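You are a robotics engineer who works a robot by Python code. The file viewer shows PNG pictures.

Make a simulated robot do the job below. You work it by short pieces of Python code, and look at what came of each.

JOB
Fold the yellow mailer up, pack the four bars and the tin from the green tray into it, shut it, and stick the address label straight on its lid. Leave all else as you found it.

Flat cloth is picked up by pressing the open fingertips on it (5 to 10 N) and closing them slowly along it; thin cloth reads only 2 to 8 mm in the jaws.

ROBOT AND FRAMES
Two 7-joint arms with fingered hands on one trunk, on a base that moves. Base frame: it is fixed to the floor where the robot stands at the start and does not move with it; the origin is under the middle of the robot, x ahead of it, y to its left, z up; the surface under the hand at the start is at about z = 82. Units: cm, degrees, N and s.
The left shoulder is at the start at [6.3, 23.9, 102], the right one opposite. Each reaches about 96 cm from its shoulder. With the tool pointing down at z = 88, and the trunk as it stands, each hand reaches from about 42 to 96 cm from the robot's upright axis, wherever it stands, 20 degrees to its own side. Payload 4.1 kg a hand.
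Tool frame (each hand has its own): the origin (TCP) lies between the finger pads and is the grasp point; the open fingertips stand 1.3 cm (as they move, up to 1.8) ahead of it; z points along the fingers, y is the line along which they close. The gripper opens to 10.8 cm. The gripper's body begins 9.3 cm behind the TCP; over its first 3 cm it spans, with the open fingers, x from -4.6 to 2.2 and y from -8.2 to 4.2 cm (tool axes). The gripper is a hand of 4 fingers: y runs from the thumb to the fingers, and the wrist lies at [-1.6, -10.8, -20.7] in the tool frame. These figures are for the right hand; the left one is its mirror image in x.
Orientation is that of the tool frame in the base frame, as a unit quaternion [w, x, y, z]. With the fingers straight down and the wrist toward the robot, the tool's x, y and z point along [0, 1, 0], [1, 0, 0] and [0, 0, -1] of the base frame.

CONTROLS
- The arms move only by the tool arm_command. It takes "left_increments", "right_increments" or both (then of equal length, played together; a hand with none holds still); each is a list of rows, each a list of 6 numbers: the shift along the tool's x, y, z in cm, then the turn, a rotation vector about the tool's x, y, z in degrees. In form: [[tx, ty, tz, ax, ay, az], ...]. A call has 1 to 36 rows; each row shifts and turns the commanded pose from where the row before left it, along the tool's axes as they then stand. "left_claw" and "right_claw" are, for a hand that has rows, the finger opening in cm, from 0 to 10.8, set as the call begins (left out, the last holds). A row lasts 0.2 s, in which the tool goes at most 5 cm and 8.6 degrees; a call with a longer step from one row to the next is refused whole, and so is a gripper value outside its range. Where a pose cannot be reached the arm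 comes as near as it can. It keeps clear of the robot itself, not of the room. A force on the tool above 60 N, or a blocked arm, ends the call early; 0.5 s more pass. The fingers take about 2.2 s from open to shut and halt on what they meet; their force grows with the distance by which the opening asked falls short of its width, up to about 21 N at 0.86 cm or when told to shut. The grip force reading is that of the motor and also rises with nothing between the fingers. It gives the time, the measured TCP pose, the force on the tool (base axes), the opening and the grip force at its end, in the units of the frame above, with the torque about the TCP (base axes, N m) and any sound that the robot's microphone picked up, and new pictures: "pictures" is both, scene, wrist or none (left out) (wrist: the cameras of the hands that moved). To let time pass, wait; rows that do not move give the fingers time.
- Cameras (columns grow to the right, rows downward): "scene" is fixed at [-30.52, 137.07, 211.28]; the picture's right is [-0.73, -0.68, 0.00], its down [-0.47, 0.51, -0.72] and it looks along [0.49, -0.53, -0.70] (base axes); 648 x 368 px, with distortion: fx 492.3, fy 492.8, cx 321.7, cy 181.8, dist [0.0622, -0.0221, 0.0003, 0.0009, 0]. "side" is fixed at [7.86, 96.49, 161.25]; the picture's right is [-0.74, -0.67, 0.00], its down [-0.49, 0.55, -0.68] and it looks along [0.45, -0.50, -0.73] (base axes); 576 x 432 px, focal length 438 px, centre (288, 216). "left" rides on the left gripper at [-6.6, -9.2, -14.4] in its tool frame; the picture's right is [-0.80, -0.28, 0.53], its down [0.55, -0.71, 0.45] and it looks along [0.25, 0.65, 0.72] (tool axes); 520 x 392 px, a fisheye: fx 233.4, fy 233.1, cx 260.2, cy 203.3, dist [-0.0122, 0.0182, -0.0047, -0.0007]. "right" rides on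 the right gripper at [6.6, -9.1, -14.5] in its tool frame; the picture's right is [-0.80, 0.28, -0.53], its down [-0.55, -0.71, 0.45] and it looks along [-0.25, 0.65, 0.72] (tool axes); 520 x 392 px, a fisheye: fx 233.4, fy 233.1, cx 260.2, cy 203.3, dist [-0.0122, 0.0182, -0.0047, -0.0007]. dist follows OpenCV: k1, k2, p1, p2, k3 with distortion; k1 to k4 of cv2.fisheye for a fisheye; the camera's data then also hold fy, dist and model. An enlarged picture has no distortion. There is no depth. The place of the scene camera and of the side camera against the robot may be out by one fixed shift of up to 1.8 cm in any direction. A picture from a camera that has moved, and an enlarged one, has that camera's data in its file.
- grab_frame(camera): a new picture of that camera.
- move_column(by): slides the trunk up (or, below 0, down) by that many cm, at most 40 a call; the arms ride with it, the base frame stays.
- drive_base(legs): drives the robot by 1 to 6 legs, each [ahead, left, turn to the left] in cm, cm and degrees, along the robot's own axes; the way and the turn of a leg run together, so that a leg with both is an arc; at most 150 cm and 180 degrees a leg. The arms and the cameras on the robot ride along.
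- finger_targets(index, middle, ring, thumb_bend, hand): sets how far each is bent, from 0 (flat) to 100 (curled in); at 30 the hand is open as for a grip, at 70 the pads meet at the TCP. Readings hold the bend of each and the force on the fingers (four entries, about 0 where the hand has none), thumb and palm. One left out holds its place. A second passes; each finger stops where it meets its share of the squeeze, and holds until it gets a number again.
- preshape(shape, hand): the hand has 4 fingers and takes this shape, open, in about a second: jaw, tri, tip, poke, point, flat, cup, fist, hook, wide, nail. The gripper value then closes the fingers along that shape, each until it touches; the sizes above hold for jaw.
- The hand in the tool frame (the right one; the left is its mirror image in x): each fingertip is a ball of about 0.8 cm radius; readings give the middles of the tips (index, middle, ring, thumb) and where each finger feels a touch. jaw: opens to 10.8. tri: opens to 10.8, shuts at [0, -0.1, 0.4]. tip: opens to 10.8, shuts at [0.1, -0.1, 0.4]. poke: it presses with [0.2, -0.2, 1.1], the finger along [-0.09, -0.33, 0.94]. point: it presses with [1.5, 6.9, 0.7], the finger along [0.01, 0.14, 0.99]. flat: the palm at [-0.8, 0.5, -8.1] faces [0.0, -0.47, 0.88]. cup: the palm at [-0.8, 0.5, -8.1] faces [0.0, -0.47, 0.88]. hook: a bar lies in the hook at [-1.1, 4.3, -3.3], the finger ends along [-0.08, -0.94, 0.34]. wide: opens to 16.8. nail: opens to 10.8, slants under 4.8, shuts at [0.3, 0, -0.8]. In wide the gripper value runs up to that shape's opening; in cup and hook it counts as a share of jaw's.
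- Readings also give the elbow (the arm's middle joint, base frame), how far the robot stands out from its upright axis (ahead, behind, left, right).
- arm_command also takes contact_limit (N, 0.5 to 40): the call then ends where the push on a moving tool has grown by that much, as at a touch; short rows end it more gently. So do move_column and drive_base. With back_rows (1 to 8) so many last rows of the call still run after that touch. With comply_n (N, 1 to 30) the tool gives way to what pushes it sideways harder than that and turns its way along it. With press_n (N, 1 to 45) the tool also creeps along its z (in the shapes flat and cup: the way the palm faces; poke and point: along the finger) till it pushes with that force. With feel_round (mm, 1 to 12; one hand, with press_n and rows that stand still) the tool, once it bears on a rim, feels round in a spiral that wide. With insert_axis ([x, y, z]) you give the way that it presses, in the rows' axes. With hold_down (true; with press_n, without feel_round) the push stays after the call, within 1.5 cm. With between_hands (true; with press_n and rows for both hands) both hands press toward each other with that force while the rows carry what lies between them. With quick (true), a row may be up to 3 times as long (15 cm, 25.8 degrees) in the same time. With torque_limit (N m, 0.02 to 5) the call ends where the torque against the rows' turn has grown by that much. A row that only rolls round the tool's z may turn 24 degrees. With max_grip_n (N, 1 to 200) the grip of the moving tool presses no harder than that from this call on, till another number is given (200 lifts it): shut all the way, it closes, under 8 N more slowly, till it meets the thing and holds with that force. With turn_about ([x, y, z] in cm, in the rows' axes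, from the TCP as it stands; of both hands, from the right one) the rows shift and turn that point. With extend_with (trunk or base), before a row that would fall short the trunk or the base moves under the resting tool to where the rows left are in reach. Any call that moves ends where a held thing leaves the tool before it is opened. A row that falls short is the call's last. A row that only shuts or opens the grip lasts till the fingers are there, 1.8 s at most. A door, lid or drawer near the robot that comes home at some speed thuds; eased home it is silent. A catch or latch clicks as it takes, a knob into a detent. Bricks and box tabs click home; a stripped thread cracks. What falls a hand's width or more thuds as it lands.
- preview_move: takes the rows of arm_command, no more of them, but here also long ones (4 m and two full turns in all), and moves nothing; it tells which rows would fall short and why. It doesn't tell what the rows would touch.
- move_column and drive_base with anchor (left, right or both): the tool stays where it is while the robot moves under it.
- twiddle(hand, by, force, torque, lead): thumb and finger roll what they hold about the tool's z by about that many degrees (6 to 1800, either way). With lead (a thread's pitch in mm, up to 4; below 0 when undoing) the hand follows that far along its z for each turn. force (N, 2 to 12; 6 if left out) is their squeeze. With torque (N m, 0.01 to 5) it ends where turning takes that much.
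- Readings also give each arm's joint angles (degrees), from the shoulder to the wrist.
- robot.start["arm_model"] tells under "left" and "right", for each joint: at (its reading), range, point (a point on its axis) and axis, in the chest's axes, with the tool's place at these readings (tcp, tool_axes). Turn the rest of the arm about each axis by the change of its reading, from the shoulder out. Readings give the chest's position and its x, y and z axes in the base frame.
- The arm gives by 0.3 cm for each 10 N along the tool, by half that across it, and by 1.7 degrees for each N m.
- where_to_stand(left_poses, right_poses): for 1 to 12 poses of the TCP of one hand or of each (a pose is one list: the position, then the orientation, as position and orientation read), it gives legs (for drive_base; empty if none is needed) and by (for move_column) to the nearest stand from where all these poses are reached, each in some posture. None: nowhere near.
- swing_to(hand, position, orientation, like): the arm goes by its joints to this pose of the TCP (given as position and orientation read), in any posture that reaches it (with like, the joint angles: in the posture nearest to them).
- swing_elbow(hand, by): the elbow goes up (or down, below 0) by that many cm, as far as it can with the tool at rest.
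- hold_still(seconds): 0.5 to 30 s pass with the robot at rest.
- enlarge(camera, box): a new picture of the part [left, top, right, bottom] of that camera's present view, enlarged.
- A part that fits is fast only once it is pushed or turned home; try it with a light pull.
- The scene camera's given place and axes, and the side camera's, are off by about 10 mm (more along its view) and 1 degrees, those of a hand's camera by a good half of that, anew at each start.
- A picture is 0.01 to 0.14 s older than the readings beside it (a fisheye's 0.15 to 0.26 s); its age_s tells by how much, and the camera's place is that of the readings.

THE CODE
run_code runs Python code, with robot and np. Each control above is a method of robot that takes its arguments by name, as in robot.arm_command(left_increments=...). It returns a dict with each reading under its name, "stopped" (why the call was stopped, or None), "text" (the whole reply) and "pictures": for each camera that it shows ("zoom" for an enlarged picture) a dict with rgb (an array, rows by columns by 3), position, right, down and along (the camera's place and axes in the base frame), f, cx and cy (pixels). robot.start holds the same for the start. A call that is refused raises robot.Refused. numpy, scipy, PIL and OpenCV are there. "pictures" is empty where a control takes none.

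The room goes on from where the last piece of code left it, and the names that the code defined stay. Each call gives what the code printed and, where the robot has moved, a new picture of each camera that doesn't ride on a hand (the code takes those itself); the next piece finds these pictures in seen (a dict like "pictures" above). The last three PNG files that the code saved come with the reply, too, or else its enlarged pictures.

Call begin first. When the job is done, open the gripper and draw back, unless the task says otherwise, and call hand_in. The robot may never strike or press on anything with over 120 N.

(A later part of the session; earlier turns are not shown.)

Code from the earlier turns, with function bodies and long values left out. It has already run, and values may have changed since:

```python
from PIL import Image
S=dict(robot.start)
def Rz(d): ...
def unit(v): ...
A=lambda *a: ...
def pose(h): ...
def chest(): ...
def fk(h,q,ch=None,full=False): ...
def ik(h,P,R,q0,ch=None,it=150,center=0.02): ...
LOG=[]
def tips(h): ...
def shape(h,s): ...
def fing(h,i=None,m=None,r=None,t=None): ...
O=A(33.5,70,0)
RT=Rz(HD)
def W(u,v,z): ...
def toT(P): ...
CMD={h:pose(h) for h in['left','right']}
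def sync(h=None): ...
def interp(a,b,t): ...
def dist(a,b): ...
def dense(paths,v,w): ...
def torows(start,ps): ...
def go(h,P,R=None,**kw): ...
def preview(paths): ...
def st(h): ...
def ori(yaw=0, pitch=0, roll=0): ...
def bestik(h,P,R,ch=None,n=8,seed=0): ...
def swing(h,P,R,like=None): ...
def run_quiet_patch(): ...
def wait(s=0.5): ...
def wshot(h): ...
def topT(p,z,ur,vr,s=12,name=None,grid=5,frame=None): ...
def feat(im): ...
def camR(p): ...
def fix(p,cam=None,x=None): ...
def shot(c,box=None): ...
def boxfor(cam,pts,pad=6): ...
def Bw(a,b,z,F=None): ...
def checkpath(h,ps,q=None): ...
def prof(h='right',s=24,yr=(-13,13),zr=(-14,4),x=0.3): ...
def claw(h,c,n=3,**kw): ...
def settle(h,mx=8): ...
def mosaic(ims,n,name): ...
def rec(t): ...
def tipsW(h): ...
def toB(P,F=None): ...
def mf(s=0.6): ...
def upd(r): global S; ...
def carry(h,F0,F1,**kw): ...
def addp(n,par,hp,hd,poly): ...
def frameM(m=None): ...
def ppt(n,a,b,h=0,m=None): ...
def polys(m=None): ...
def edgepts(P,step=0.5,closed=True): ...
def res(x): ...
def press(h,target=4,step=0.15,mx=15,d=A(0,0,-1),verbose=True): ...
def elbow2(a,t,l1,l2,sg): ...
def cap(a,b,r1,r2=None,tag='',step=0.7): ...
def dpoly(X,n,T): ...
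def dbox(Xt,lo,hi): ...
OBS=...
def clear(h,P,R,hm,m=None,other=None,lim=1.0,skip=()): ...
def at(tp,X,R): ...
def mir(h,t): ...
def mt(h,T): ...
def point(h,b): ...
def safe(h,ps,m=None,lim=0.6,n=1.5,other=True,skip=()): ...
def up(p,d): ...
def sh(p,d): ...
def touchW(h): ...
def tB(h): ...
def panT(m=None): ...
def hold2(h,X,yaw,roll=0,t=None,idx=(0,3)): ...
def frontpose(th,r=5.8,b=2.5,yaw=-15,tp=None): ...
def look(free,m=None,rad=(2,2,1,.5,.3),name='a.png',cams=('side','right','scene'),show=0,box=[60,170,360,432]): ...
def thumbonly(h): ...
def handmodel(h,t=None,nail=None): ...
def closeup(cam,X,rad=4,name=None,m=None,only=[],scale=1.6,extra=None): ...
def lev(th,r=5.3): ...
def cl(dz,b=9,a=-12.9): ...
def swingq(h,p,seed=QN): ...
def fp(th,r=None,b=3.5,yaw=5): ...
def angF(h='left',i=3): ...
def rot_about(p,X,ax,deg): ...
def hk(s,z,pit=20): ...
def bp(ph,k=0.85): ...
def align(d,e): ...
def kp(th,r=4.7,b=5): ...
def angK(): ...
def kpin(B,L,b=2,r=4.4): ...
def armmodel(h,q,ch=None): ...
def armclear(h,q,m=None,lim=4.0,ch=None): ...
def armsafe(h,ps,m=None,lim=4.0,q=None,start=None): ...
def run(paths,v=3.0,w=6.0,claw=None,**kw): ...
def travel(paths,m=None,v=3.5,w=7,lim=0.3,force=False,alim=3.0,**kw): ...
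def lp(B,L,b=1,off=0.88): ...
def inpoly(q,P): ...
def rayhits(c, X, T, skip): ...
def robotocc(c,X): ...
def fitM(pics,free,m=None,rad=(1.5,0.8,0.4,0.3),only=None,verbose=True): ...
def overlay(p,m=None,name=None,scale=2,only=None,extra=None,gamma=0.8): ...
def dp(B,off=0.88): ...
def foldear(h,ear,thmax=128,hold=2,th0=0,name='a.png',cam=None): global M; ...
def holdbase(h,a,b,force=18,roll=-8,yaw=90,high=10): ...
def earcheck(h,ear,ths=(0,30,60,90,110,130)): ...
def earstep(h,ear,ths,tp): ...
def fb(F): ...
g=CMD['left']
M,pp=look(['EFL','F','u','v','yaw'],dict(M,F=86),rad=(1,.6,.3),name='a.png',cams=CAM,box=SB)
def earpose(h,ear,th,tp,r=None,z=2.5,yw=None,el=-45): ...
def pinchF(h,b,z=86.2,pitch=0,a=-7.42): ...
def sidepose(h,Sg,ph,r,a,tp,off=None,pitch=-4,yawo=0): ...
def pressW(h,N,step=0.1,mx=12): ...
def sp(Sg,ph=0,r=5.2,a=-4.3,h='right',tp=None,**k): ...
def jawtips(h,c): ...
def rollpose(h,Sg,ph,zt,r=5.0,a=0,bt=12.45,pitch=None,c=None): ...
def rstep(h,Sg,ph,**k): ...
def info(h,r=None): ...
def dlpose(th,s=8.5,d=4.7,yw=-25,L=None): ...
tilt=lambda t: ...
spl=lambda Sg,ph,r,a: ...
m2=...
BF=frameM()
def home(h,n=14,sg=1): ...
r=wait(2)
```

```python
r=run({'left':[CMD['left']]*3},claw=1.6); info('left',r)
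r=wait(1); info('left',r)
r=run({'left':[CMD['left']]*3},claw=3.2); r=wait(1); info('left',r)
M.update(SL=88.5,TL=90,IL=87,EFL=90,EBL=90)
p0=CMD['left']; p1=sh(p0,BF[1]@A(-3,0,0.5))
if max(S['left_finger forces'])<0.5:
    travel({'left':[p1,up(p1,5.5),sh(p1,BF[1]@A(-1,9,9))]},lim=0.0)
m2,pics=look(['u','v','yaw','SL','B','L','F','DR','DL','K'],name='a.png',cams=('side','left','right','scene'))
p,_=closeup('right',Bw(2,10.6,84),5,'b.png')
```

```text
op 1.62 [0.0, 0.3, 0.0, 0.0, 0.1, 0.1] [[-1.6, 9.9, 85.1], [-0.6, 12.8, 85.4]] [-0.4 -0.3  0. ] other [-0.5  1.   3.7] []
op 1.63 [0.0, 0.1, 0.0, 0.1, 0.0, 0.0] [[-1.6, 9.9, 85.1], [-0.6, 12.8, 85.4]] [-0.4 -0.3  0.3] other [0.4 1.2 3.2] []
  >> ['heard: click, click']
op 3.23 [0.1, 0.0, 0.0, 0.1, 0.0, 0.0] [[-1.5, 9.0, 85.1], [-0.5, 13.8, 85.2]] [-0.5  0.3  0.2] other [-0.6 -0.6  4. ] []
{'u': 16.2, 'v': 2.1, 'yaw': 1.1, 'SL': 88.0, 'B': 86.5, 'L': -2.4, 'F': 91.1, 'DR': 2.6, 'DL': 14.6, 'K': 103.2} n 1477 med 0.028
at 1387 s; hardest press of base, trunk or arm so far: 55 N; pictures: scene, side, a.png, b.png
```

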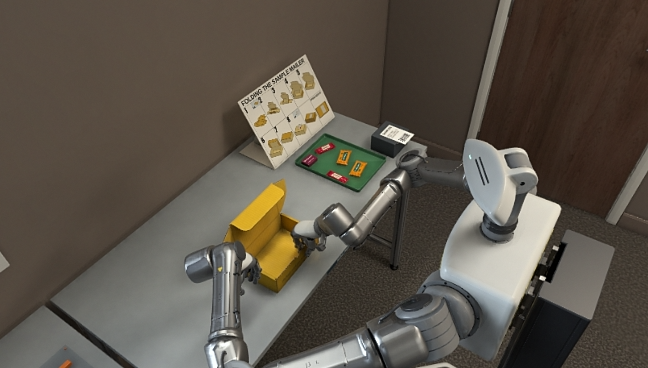

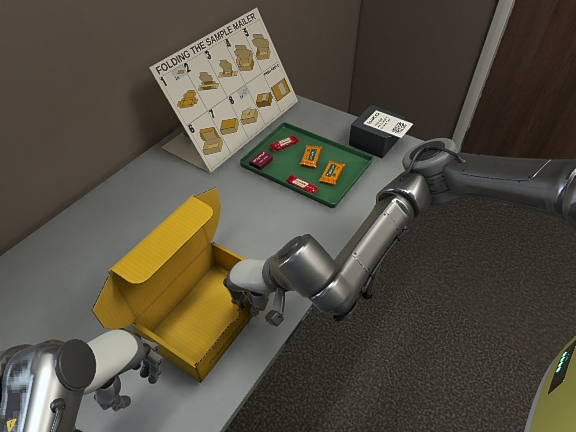

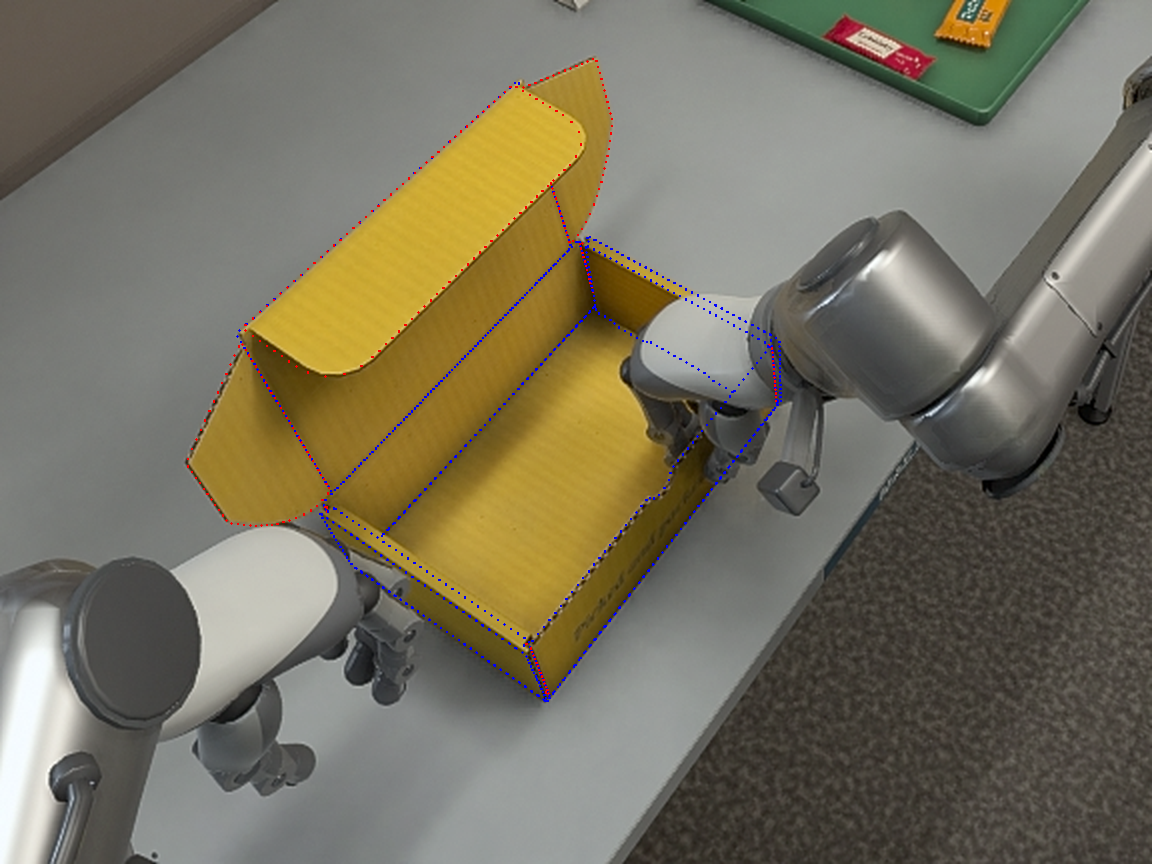

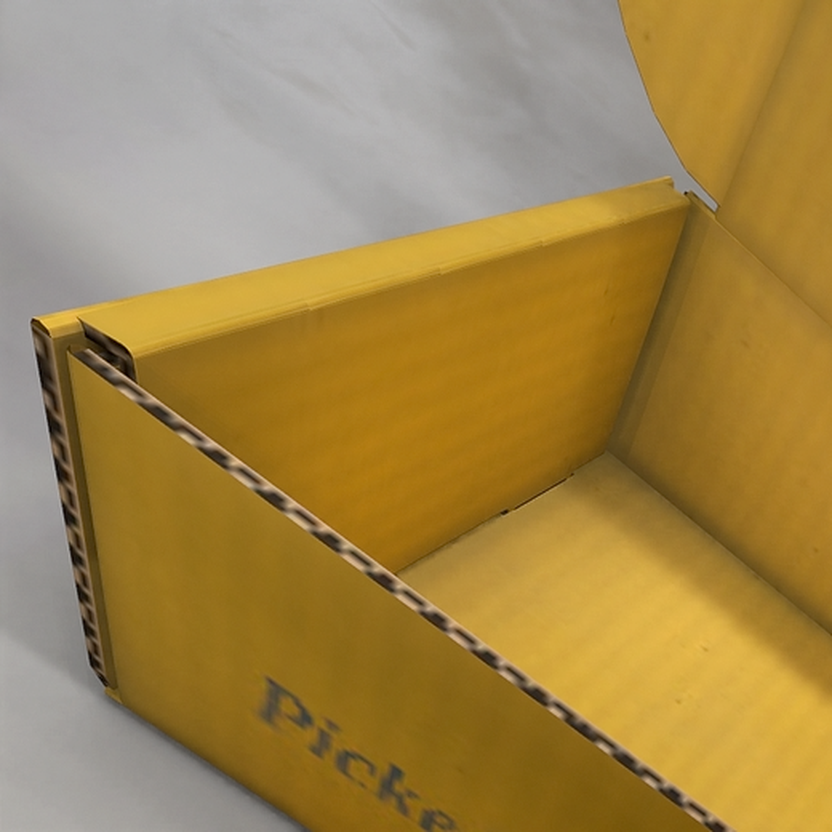

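```python
M.update(m2); BF=frameM(); Y=M['yaw']
go('right',CMD['right'][0]+A(0,0,0.1)); claw('right',4.5,n=5); settle('right'); sync('right')
p0=CMD['right']
travel({'right':[up(p0,8),(W(10,-20,100),ori(10,0))]},lim=0.0)
travel({'left':[(W(8,38,100),ori(-60,0))]})
m2,pics=look(['u','v','yaw','B','L','F'],name='a.png',cams=('side','left','right','scene')); M.update(m2); BF=frameM(); Y=M['yaw']
r=upd(robot.drive_base(legs=[[8,-16,0]])); sync(); print(r['stopped'],S['robot x, y, heading'],toT(A(*S['robot x, y, heading'][:2],0)))
st('left'); st('right')
print(clear('left',*pose('left'),handmodel('left'),None,None,5))
p=shot('side',[220,100,440,230]); Image.fromarray(np.asarray(p['rgb']).astype('uint8')).save('b.png'); PT=[p]
p=shot('right'); overlay(p,M,'c.png',2,only=[])
```

```text
{'u': 16.0, 'v': 2.3, 'yaw': 3.2, 'B': 86.6, 'L': -2.6, 'F': 91.4} n 2527 med 0.058
None [-5.92, 48.66, 8.4] [-42.03356488 -15.57277829   0.        ]
left uvz [ 15.55  22.47 100.15] err [0. 0. 0.] F [-0.5 -0.4  0.3] ff [0.1, 0.1, 0.1, 0.1, 0.1, 0.0] q [42, 85, -44, 112, 107, -53, -30]
right uvz [ 18.28 -35.41 100.01] err [0. 0. 0.] F [-0.   0.6  0.8] ff [0.0, 0.0, 0.0, 0.0, 0.0, 0.1] q [53, 64, -60, 130, 42, -75, 70]
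{'DL:mid': 3.6, 'DL:ring': 3.0, 'DL:ringtip': 3.1, 'DL:midtip': 3.9}
at 1397 s; hardest press of base, trunk or arm so far: 55 N; pictures: scene, side, a.png, b.png, c.png
```

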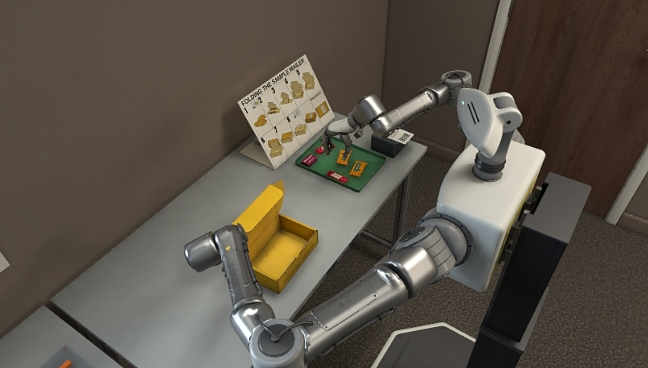

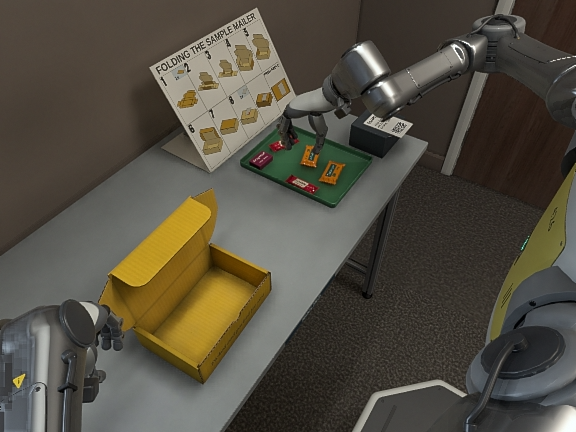

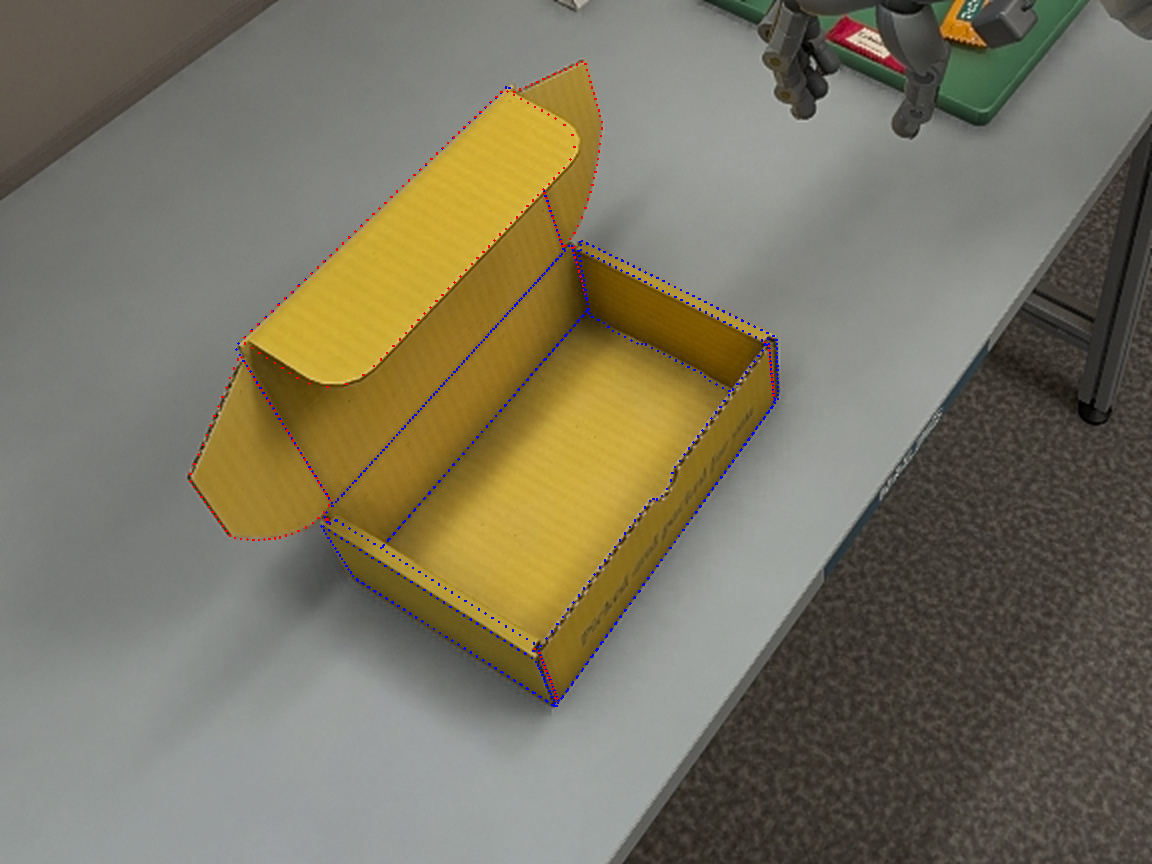

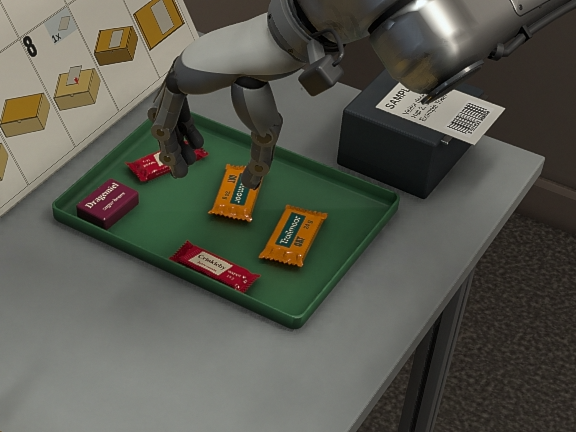

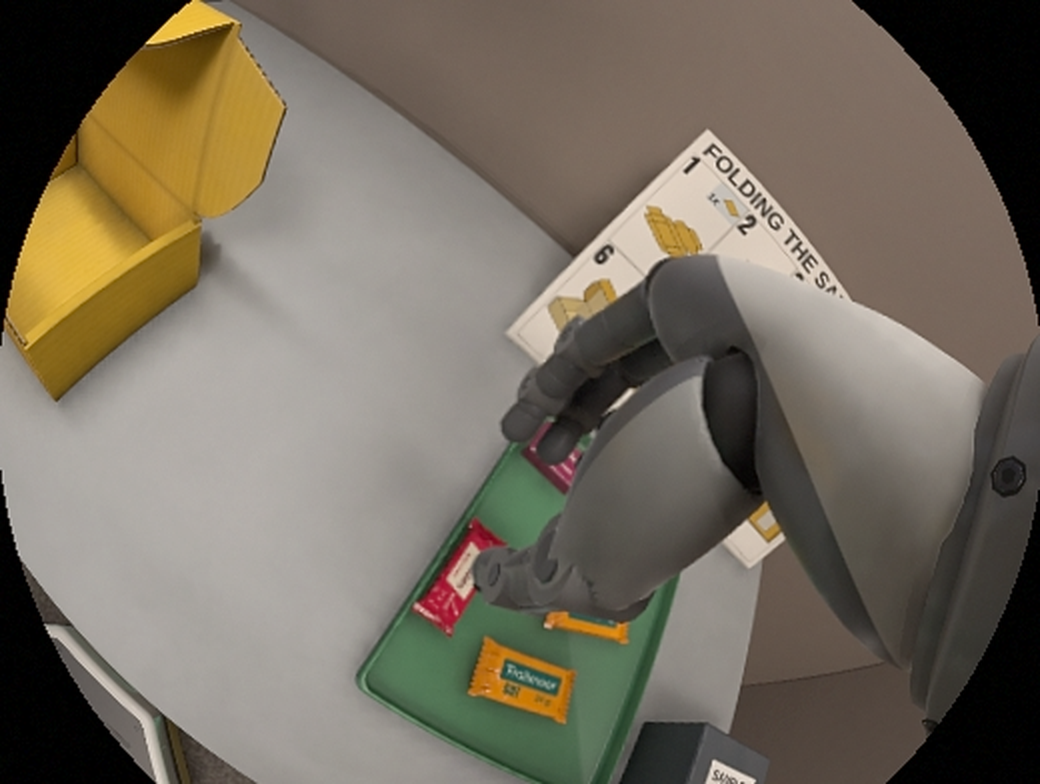

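```python
travel({'left':[(W(6,30,102),ori(-60,0))]})
travel({'right':[(W(29,-58,101),ori(-5,0))]}); wait(0.5)
p=shot('right',boxfor('right',[W(u,v,83) for u in(9,41) for v in(-61,-37)],1)); PT.append(p)
topT(p,83.6,(6,46),(-65,-33),22,'a.png')
ps_=shot('side',[220,100,400,230]); PT.append(ps_); topT(ps_,83.6,(6,46),(-65,-33),22,'c.png')
travel({'right':[(W(31,-47,96),ori(-5,0))]}); wait(0.5)
p=shot('right',boxfor('right',[W(u,v,83) for u in(9,41) for v in(-52,-36)],1)); PT.append(p)
topT(p,83.6,(6,46),(-65,-33),22,'b.png'); st('right')
```

```text
right uvz [ 30.98 -46.84  96.08] err [-0.02  0.16  0.08] F [ 0.9 -0.  -0.6] ff [0.0, 0.1, 0.0, 0.0, 0.0, 0.0] q [54, 61, -59, 102, 44, -66, 63]
at 1404 s; hardest press of base, trunk or arm so far: 55 N; pictures: scene, side, a.png, c.png, b.png
```

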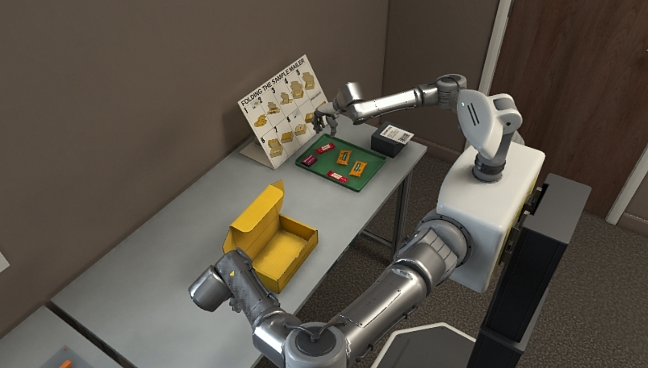

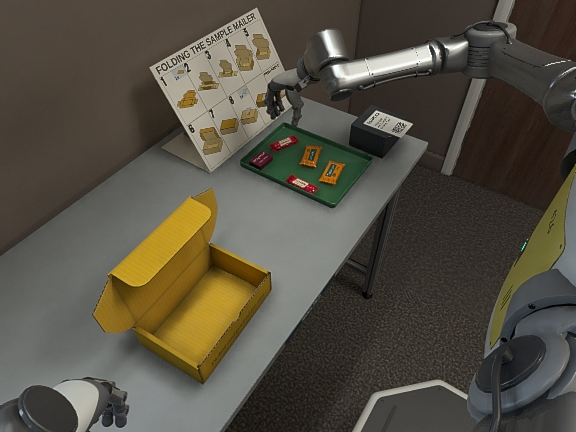

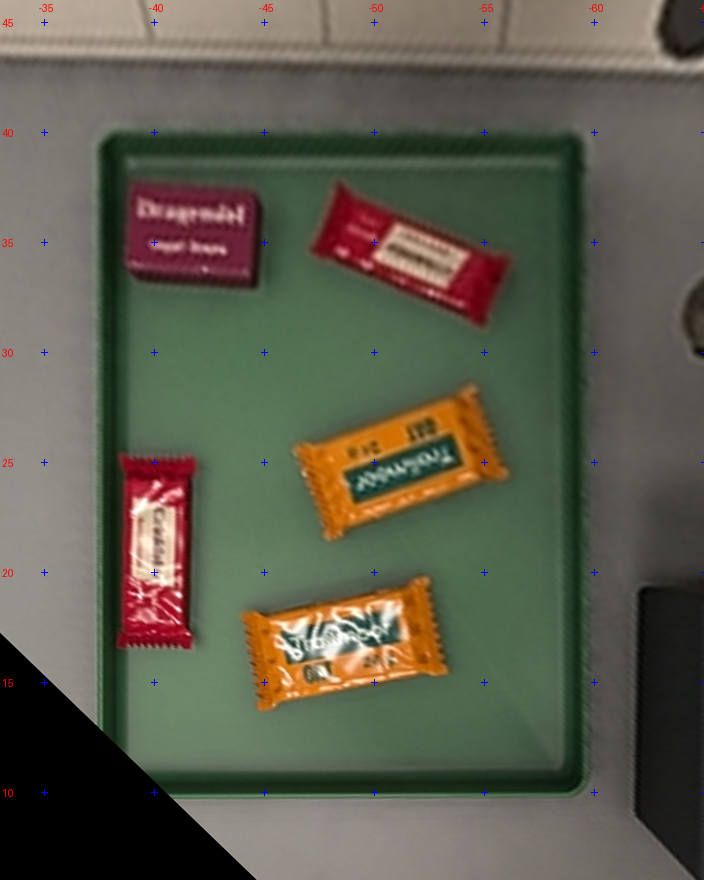

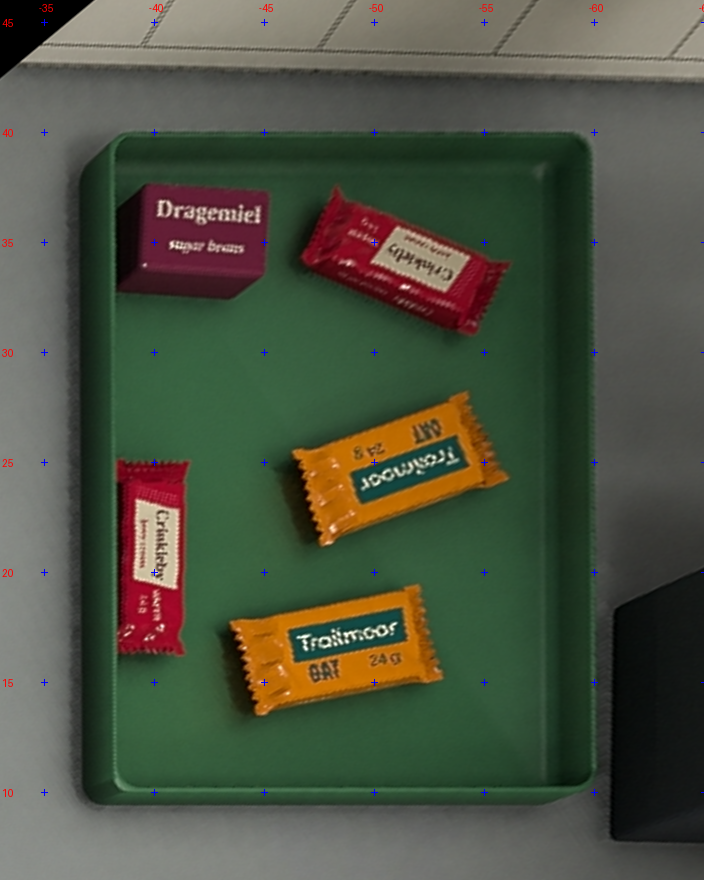

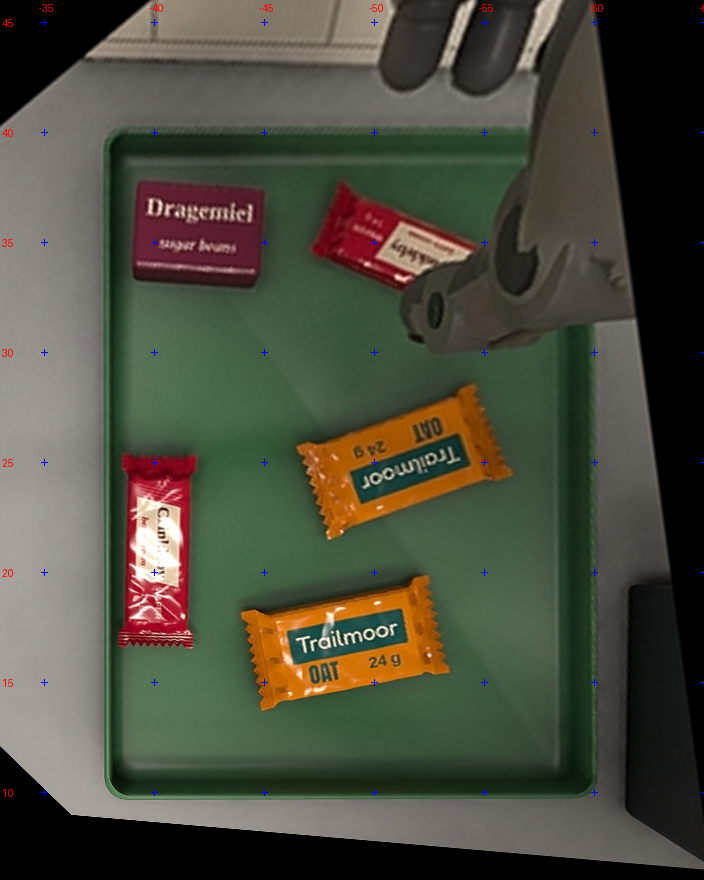

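```python
OBS0=dict(OBS)
OBS.pop('tray'); OBS.update(trayfloor=((9.8,-60,80),(39.95,-37.7,82.3)),trayL=((9.8,-38.1,80),(39.95,-37.7,84.0)),trayR=((9.8,-60,80),(39.95,-59.6,84.0)),trayF=((9.8,-60,80),(10.2,-37.7,84.0)),trayB=((39.5,-60,80),(39.95,-37.7,84.0)))
OBS['printer']=((9,-82,80),(29,-61.5,92))
IT={'tin':dict(u=35.45,v=-42.05,yaw=-2.6,w=3.9,z=83.85,dx=0.4),'o2':dict(u=25.1,v=-51.3,yaw=18.6,w=4.2,z=83.65,dx=0.4),'o1':dict(u=16.8,v=-48.7,yaw=11.2,w=4.2,z=83.65,dx=0.4),'r2':dict(u=34.45,v=-51.7,yaw=-23.9,w=3.0,z=83.65,dx=0.4),'r1':dict(u=21.0,v=-40.15,yaw=0,w=8.7,z=83.65,dx=0)}
def gpose(n,dy=0):
    it=IT[n]; R=ori(it['yaw'],0); return (W(it['u'],it['v'],it['z'])+R@A(it['dx'],dy,0),R)
for n,c,dy in[('tin',5.0,-0.5),('o2',5.4,0),('o1',5.6,0),('r2',4.2,0),('r1',10.2,0)]:
    P,R=gpose(n,dy); print(n,clear('right',P,R,handmodel('right',jawtips('right',c)),False,None,0.6),checkpath('right',[(P,R)])[0][::3],armclear('right',ik('right',P,R,S['right_joint angles'])[0],False))
def ppose(n,a,b,z,pitch=0,yaw=0):
    return at(A(-IT[n]['dx'],0,0),Bw(a,b,z),ori(Y+yaw,pitch))
for n,c,a,b,z,pt in[('tin',4.7,-2.2,0,83.9,-5),('tin',4.7,-2.2,0,83.9,0),('o2',5.0,2.1,4.5,84,10),('o2',5.0,2.1,4.5,83.7,0),('o1',5.0,2.1,-4.3,84,10),('r2',3.8,2.0,4.4,85.1,0)]:
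    P,R=ppose(n,a,b,z,pt); print(n,pt,clear('right',P,R,handmodel('right',jawtips('right',c)),None,(pose('left'),handmodel('left')),0.8),checkpath('right',[(P,R)])[0][::3])
```

```text
tin {'table:midtip': 0.6, 'table:idxtip': 0.6, 'trayfloor:thbtip': 0.5, 'trayfloor:midtip': 0.3, 'trayfloor:idxtip': 0.3, 'trayB:mid': 0.3, 'trayB:ringtip': 0.4, 'trayB:idx': 0.5, 'trayB:midtip': 0.0, 'trayB:idxtip': 0.2} ([51, 46, -64, 83, 35, -56, 62], 59) {}
o2 {'table:thbtip': 0.5, 'table:midtip': 0.4, 'table:idxtip': 0.4, 'trayfloor:thbtip': 0.3, 'trayfloor:ringtip': 0.6, 'trayfloor:midtip': 0.1, 'trayfloor:idxtip': 0.1} ([41, 66, -63, 100, 48, -39, 38], 44) {}
o1 {'table:thbtip': 0.5, 'table:midtip': 0.4, 'table:idxtip': 0.4, 'trayfloor:thbtip': 0.3, 'trayfloor:ringtip': 0.6, 'trayfloor:midtip': 0.1, 'trayfloor:idxtip': 0.1} ([31, 70, -61, 116, 28, -48, 61], 28) {}
r2 {'table:thbtip': 0.5, 'table:midtip': 0.4, 'table:idxtip': 0.4, 'trayfloor:thbtip': 0.3, 'trayfloor:ringtip': 0.6, 'trayfloor:midtip': 0.1, 'trayfloor:idxtip': 0.1} ([48, 49, -62, 80, 32, -63, 76], 52) {}
r1 {'table:thbtip': 0.5, 'table:midtip': 0.4, 'table:idxtip': 0.4, 'trayfloor:thbtip': 0.3, 'trayfloor:ringtip': 0.6, 'trayfloor:midtip': 0.1, 'trayfloor:idxtip': 0.1, 'trayL:idxtip': 0.4} ([40, 56, -65, 112, 24, -65, 74], 32) {}
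tin -5 {'table:ringtip': 0.8, 'table:midtip': 0.4, 'table:idxtip': 0.3, 'base:ringtip': 0.6, 'base:midtip': 0.2, 'base:idxtip': 0.2, 'F:thb': 0.1, 'F:thbtip': 0.7} ([63, 5, -82, 89, 29, -88, 95], 27)
tin 0 {'table:thbtip': 0.8, 'table:midtip': 0.6, 'table:idxtip': 0.6, 'base:thbtip': 0.6, 'base:midtip': 0.5, 'base:idxtip': 0.5, 'F:thb': -0.5, 'F:thbtip': 0.5} ([60, 5, -82, 90, 21, -89, 96], 26)
o2 10 {'table:thbtip': 0.3, 'base:thbtip': 0.1, 'B:mid': -0.2, 'B:ring': 0.7, 'B:midtip': 0.7, 'L:mid': -0.2, 'L:ring': 0.7} ([60, -3, -83, 76, 10, -83, 95], 20)
o2 0 {'table:thbtip': 0.6, 'table:midtip': 0.4, 'table:idxtip': 0.4, 'base:thbtip': 0.4, 'base:ringtip': 0.7, 'base:midtip': 0.3, 'base:idxtip': 0.3, 'B:mid': -0.9, 'B:ring': -0.2, 'B:ringtip': 0.7, 'B:idx': 0.2, 'B:midtip': 0.4, 'L:mid': -0.4, 'L:ring': 0.1, 'L:idx': 0.6} ([65, -3, -82, 74, 25, -81, 93], 20)
o1 10 {'table:thbtip': 0.3, 'base:thbtip': 0.1, 'B:mid': -0.2, 'B:ring': 0.7, 'B:midtip': 0.7, 'L:mid': -0.2, 'L:ring': 0.7} ([54, 9, -80, 90, 6, -86, 91], 29)
r2 0 {'B:mid': -0.5, 'B:ring': 0.4, 'B:idx': 0.7, 'L:mid': -0.5, 'L:ring': 0.3, 'L:idx': 0.7} ([66, -2, -81, 76, 26, -83, 93], 21)
at 1404 s; hardest press of base, trunk or arm so far: 55 N; pictures: none, as the robot has not moved
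```

```python
def pick(n,c,dy=0,N=6,hi=7):
    g=gpose(n,dy); claw('right',c); 
    travel({'right':[up(g,hi),up(g,2.2)]},m=None,lim=0.0); settle('right')
    run({'right':[up(g,0.5)]},v=0.6)
    print('above',S['right_finger forces'])
    r=run({'right':[g]},v=0.25); print('down',S['right_finger forces'],np.round(toT(tipsW('right')),2).tolist())
    return g
def grip(N=6):
    claw('right',0,n=6,max_grip_n=N); settle('right'); print('grip',S['right_opening'],S['right_finger forces'],S['right_wrist_force'])
g=pick('o2',5.6)
p=shot('right',boxfor('right',[g[0]+A(i,j,0) for i in(-7,7) for j in(-7,7)],1)); overlay(p,M,'a.png',1.6,only=[])
grip()
run({'right':[up(g,1.0)]},v=0.4); run({'right':[up(g,5)]},v=1.5); print(S['right_opening'],S['right_finger forces'],mf()['right'])
p=shot('right',boxfor('right',[CMD['right'][0]+A(i,j,0) for i in(-7,7) for j in(-7,7)],1)); overlay(p,M,'b.png',1.6,only=[])
p,_=closeup('side',CMD['right'][0],9,'c.png')
```

```text
above [0.1, 0.1, 0.0, 0.1, 0.0, 0.0]
Traceback (most recent call last):
  File "code141", line 10, in <module>
    g=pick('o2',5.6)
  File "code141", line 6, in pick
    r=run({'right':[g]},v=0.25); print('down',S['right_finger forces'],np.round(toT(tipsW('right')),2).tolist())
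                                                                                ~~~^^^^^^^^^^^^^^^^
  File "code10", line 4, in toT
    def toT(P): return RT.T@(np.asarray(P)-O)
                       ~~~~^^~~~~~~~~~~~~~~~~
ValueError: matmul: Input operand 1 has a mismatch in its core dimension 0, with gufunc signature (n?,k),(k,m?)->(n?,m?) (size 4 is different from 3)
at 1409 s; hardest press of base, trunk or arm so far: 55 N; pictures: scene, side
```

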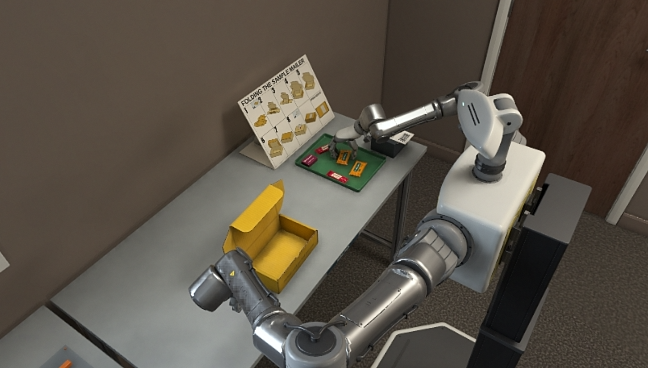

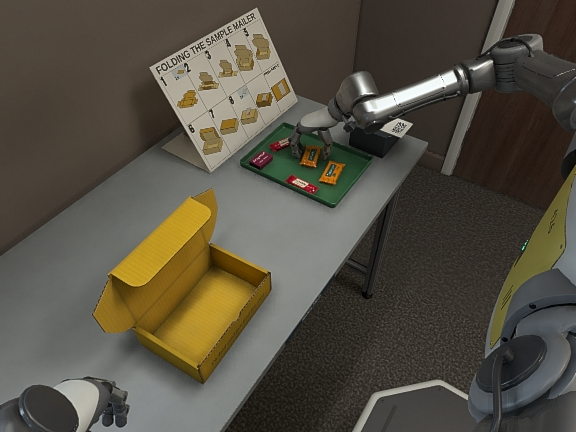

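```python
def tipsT(h): return np.round((tipsW(h)-O)@RT,2).tolist()
def pick(n,c,dy=0,hi=7):
    g=gpose(n,dy); claw('right',c); 
    travel({'right':[up(g,hi),up(g,2.2)]},m=None,lim=0.0); settle('right')
    run({'right':[up(g,0.5)]},v=0.6)
    print('above',S['right_finger forces'])
    r=run({'right':[g]},v=0.25); print('down',S['right_finger forces'],tipsT('right'))
    return g
def handpic(name,h='right',rad=7):
    p=shot(h,boxfor(h,[pose(h)[0]+A(i,j,0) for i in(-rad,rad) for j in(-rad,rad)],1)); overlay(p,M,name,1.6,only=[]); return p
g=gpose('o2'); print(S['right_finger forces'],tipsT('right'))
handpic('a.png')
grip()
run({'right':[up(g,1.0)]},v=0.4); run({'right':[up(g,5)]},v=1.5); print(S['right_opening'],S['right_finger forces'],mf()['right'])
handpic('b.png')
p,_=closeup('side',CMD['right'][0],9,'c.png')
```

```text
[0.1, 0.0, 0.0, 0.0, 0.1, 0.0] [[28.04, -48.77, 83.3], [28.72, -50.53, 83.48], [29.27, -52.27, 83.86], [21.69, -52.24, 83.55]]
grip 3.49 [3.6, 1.7, 1.4, 0.0, 6.6, 0.0] [0.0, -0.1, 0.6]
3.42 [4.1, 1.5, 0.8, 0.0, 6.3, 0.0] [-0.12 -0.13 -0.26]
at 1415 s; hardest press of base, trunk or arm so far: 55 N; pictures: scene, side, a.png, b.png, c.png
```

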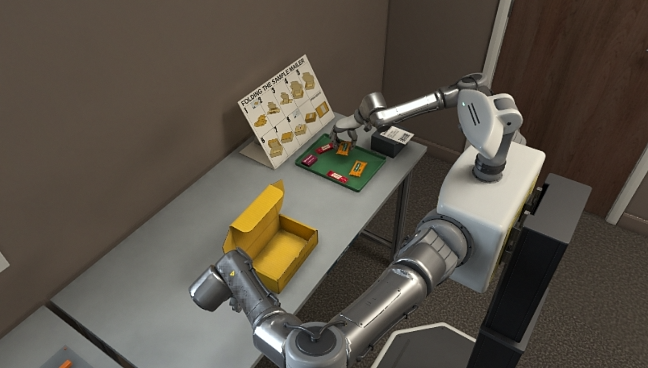

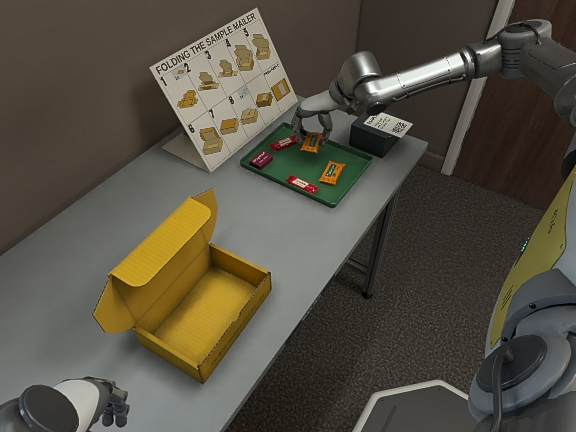

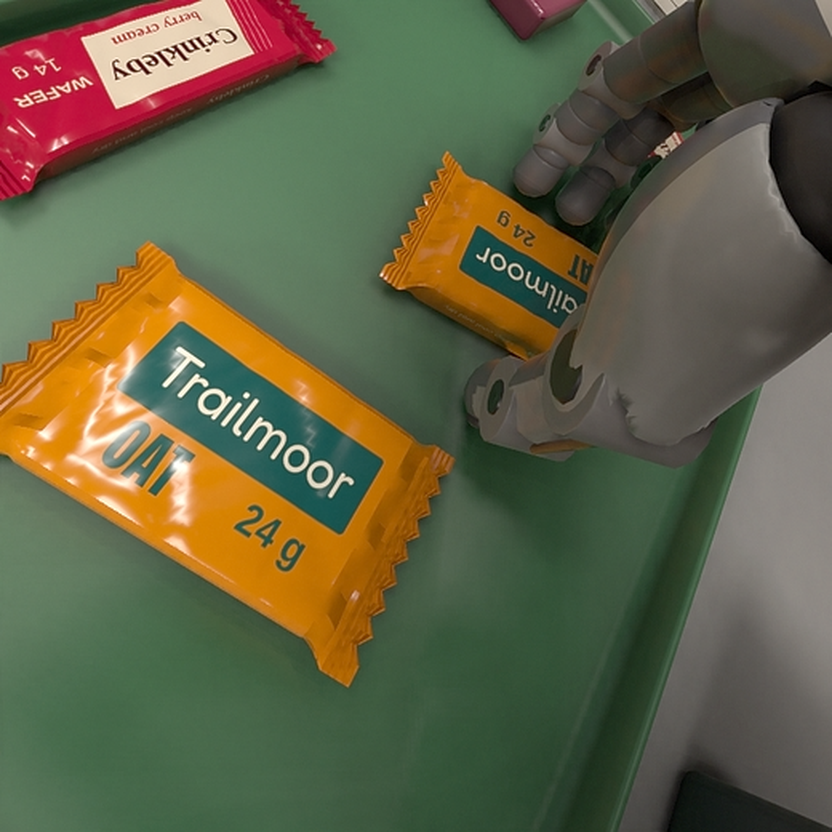

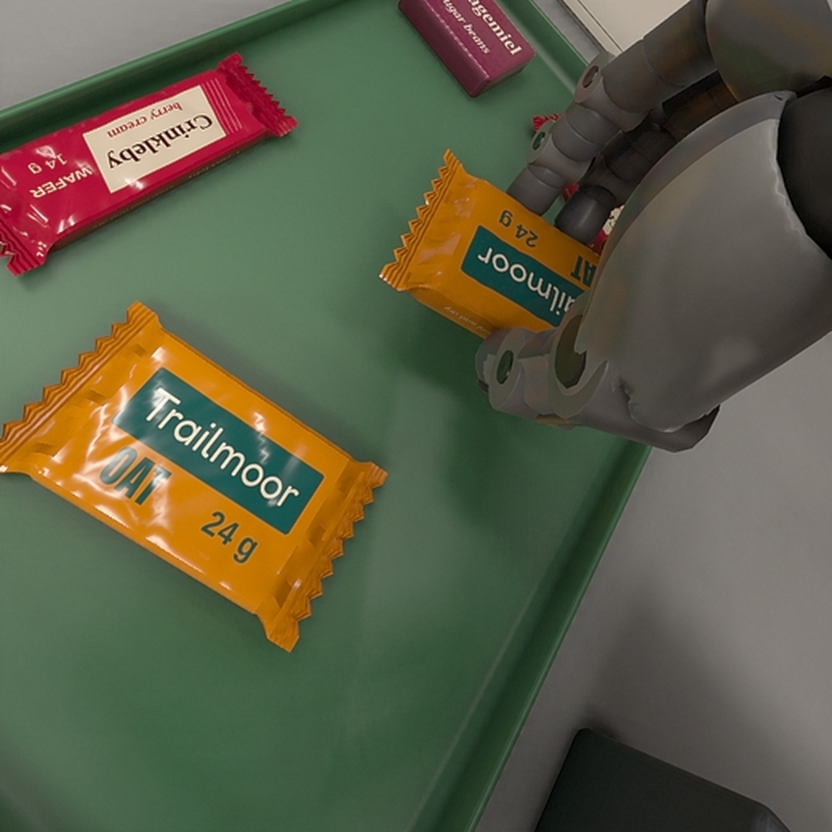

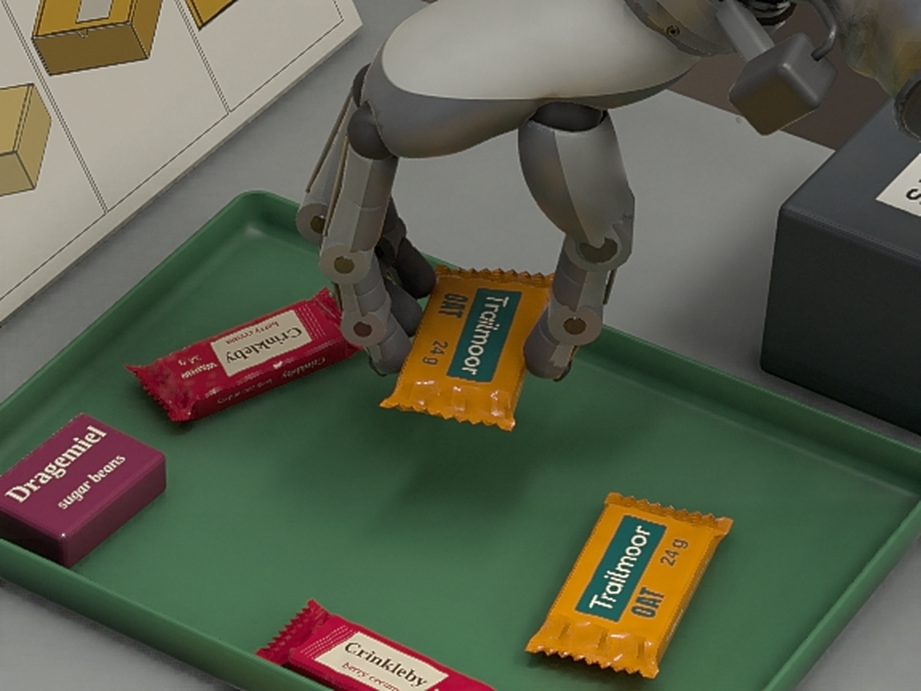

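```python
def place(n,a,b,z,pitch=0,yaw=0,dc=0.9,lim=0.0):
    pp_=ppose(n,a,b,z,pitch,yaw); c0=CMD['right']
    hi=ppose(n,-2.0,b,92.6,0,yaw); mid=ppose(n,-1.2,b,88.5,0,yaw); side_=ppose(n,-2.5,-20,93,0,yaw)
    travel({'right':[(A(c0[0][0],c0[0][1],92.5),c0[1]),side_,hi,mid,up(pp_,1.5)]},v=2.5,w=5,lim=lim)
    print('held',S['right_opening'],S['right_finger forces'])
    for dz in(0.7,0.35,0.15,0):
        run({'right':[up(pp_,dz)]*2},v=0.4); f=mf(0.5)['right']; print(dz,f,S['right_finger forces'])
        if f[2]>0.9: break
    c=S['right_opening']+dc+0.2
    claw('right',c,n=3); settle('right'); print('open',S['right_opening'],S['right_finger forces'])
    p1=CMD['right']
    travel({'right':[up(p1,2.5),ppose(n,-1.0,b,89,0,yaw),hi]},v=1.5,lim=-0.5)
place('o2',1.2,-4.3,83.5)
m2,pics=look(['u','v','yaw','B','L'],name='a.png',cams=('side','right','scene'))
```

```text
held 3.5 [3.5, 1.6, 0.7, 0.1, 5.7, 0.0]
0.7 [-0.11  0.43 -0.05] [3.9, 1.7, 0.5, 0.1, 6.0, 0.1]
  >> ['heard: click, click']
0.35 [ 0.53 -0.11  1.38] [3.5, 1.5, 1.7, 0.0, 5.7, 0.1]
open 4.52 [0.0, 0.3, 0.0, 0.1, 0.0, 0.0]
{'u': 16.0, 'v': 2.2, 'yaw': 3.2, 'B': 85.5, 'L': -1.0} n 1395 med 0.044
at 1428 s; hardest press of base, trunk or arm so far: 55 N; pictures: scene, side, a.png
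```

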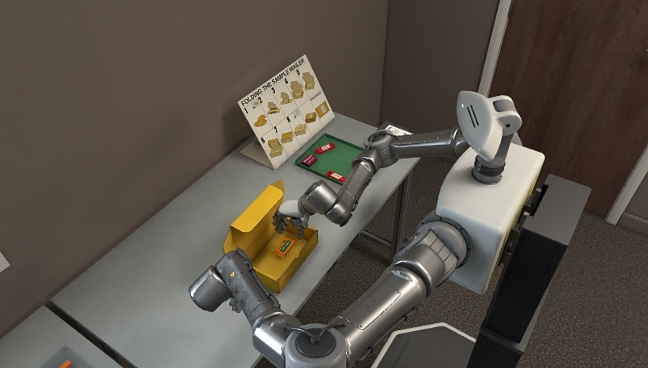

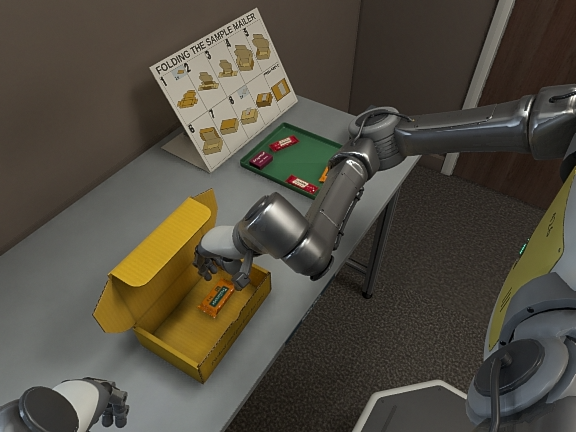

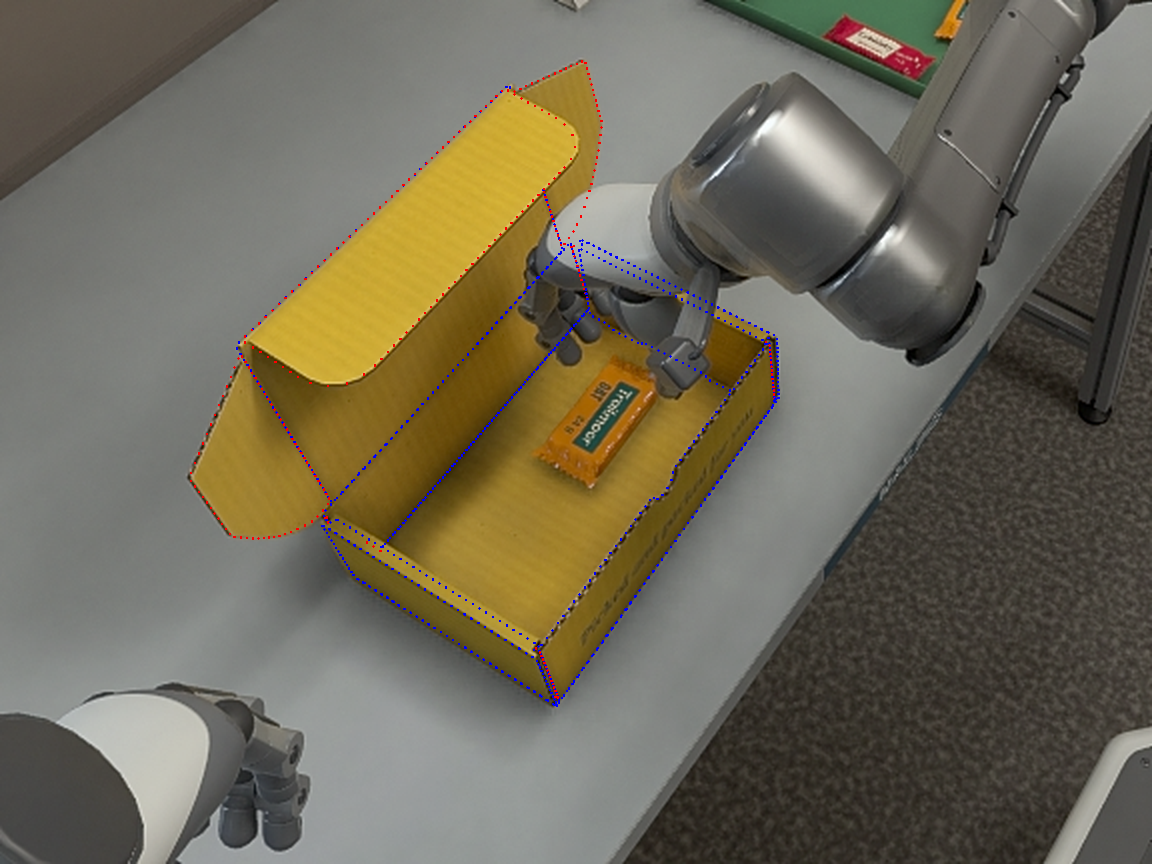

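```python
print(pose('right')[0][2],CMD['right'][0][2])
for r_ in LOG[-40:]:
    if 'heard' in str(r_): print({k:v for k,v in r_.items() if k in('time_s','heard','right_position','right_wrist_force')})
travel({'right':[(Bw(-6,-16,97),ori(Y+10,0))]}); wait(0.5)
m3,pics=look(['u','v','yaw','dz','tx','ty','B','L','F','SL','SR'],name='a.png',cams=('side','left','right','scene'))
print({k:round(m3[k],2) for k in('dz','tx','ty')})
p,_=closeup('side',Bw(0,-10.5,83),5,'b.png')
p,_=closeup('right',Bw(0,10.5,83),5,'c.png')
```

```text
92.46 92.6
{'time_s': 1383.7, 'right_position': [43.07, 69.18, 85.4], 'right_wrist_force': [-0.2, -1.5, 4.3], 'heard': 'click, click'}
{'time_s': 1423.5, 'right_position': [51.01, 71.15, 83.91], 'right_wrist_force': [-1.3, -0.2, 1.3], 'heard': 'click, click'}
{'u': 16.0, 'v': 2.4, 'yaw': 3.4, 'dz': 0.3, 'tx': 0.3, 'ty': -0.2, 'B': 87.0, 'L': -2.8, 'F': 91.3, 'SL': 90.0, 'SR': 88.2} n 2290 med 0.038
{'dz': 0.27, 'tx': 0.32, 'ty': -0.16}
at 1431 s; hardest press of base, trunk or arm so far: 55 N; pictures: scene, side, a.png, b.png, c.png
```

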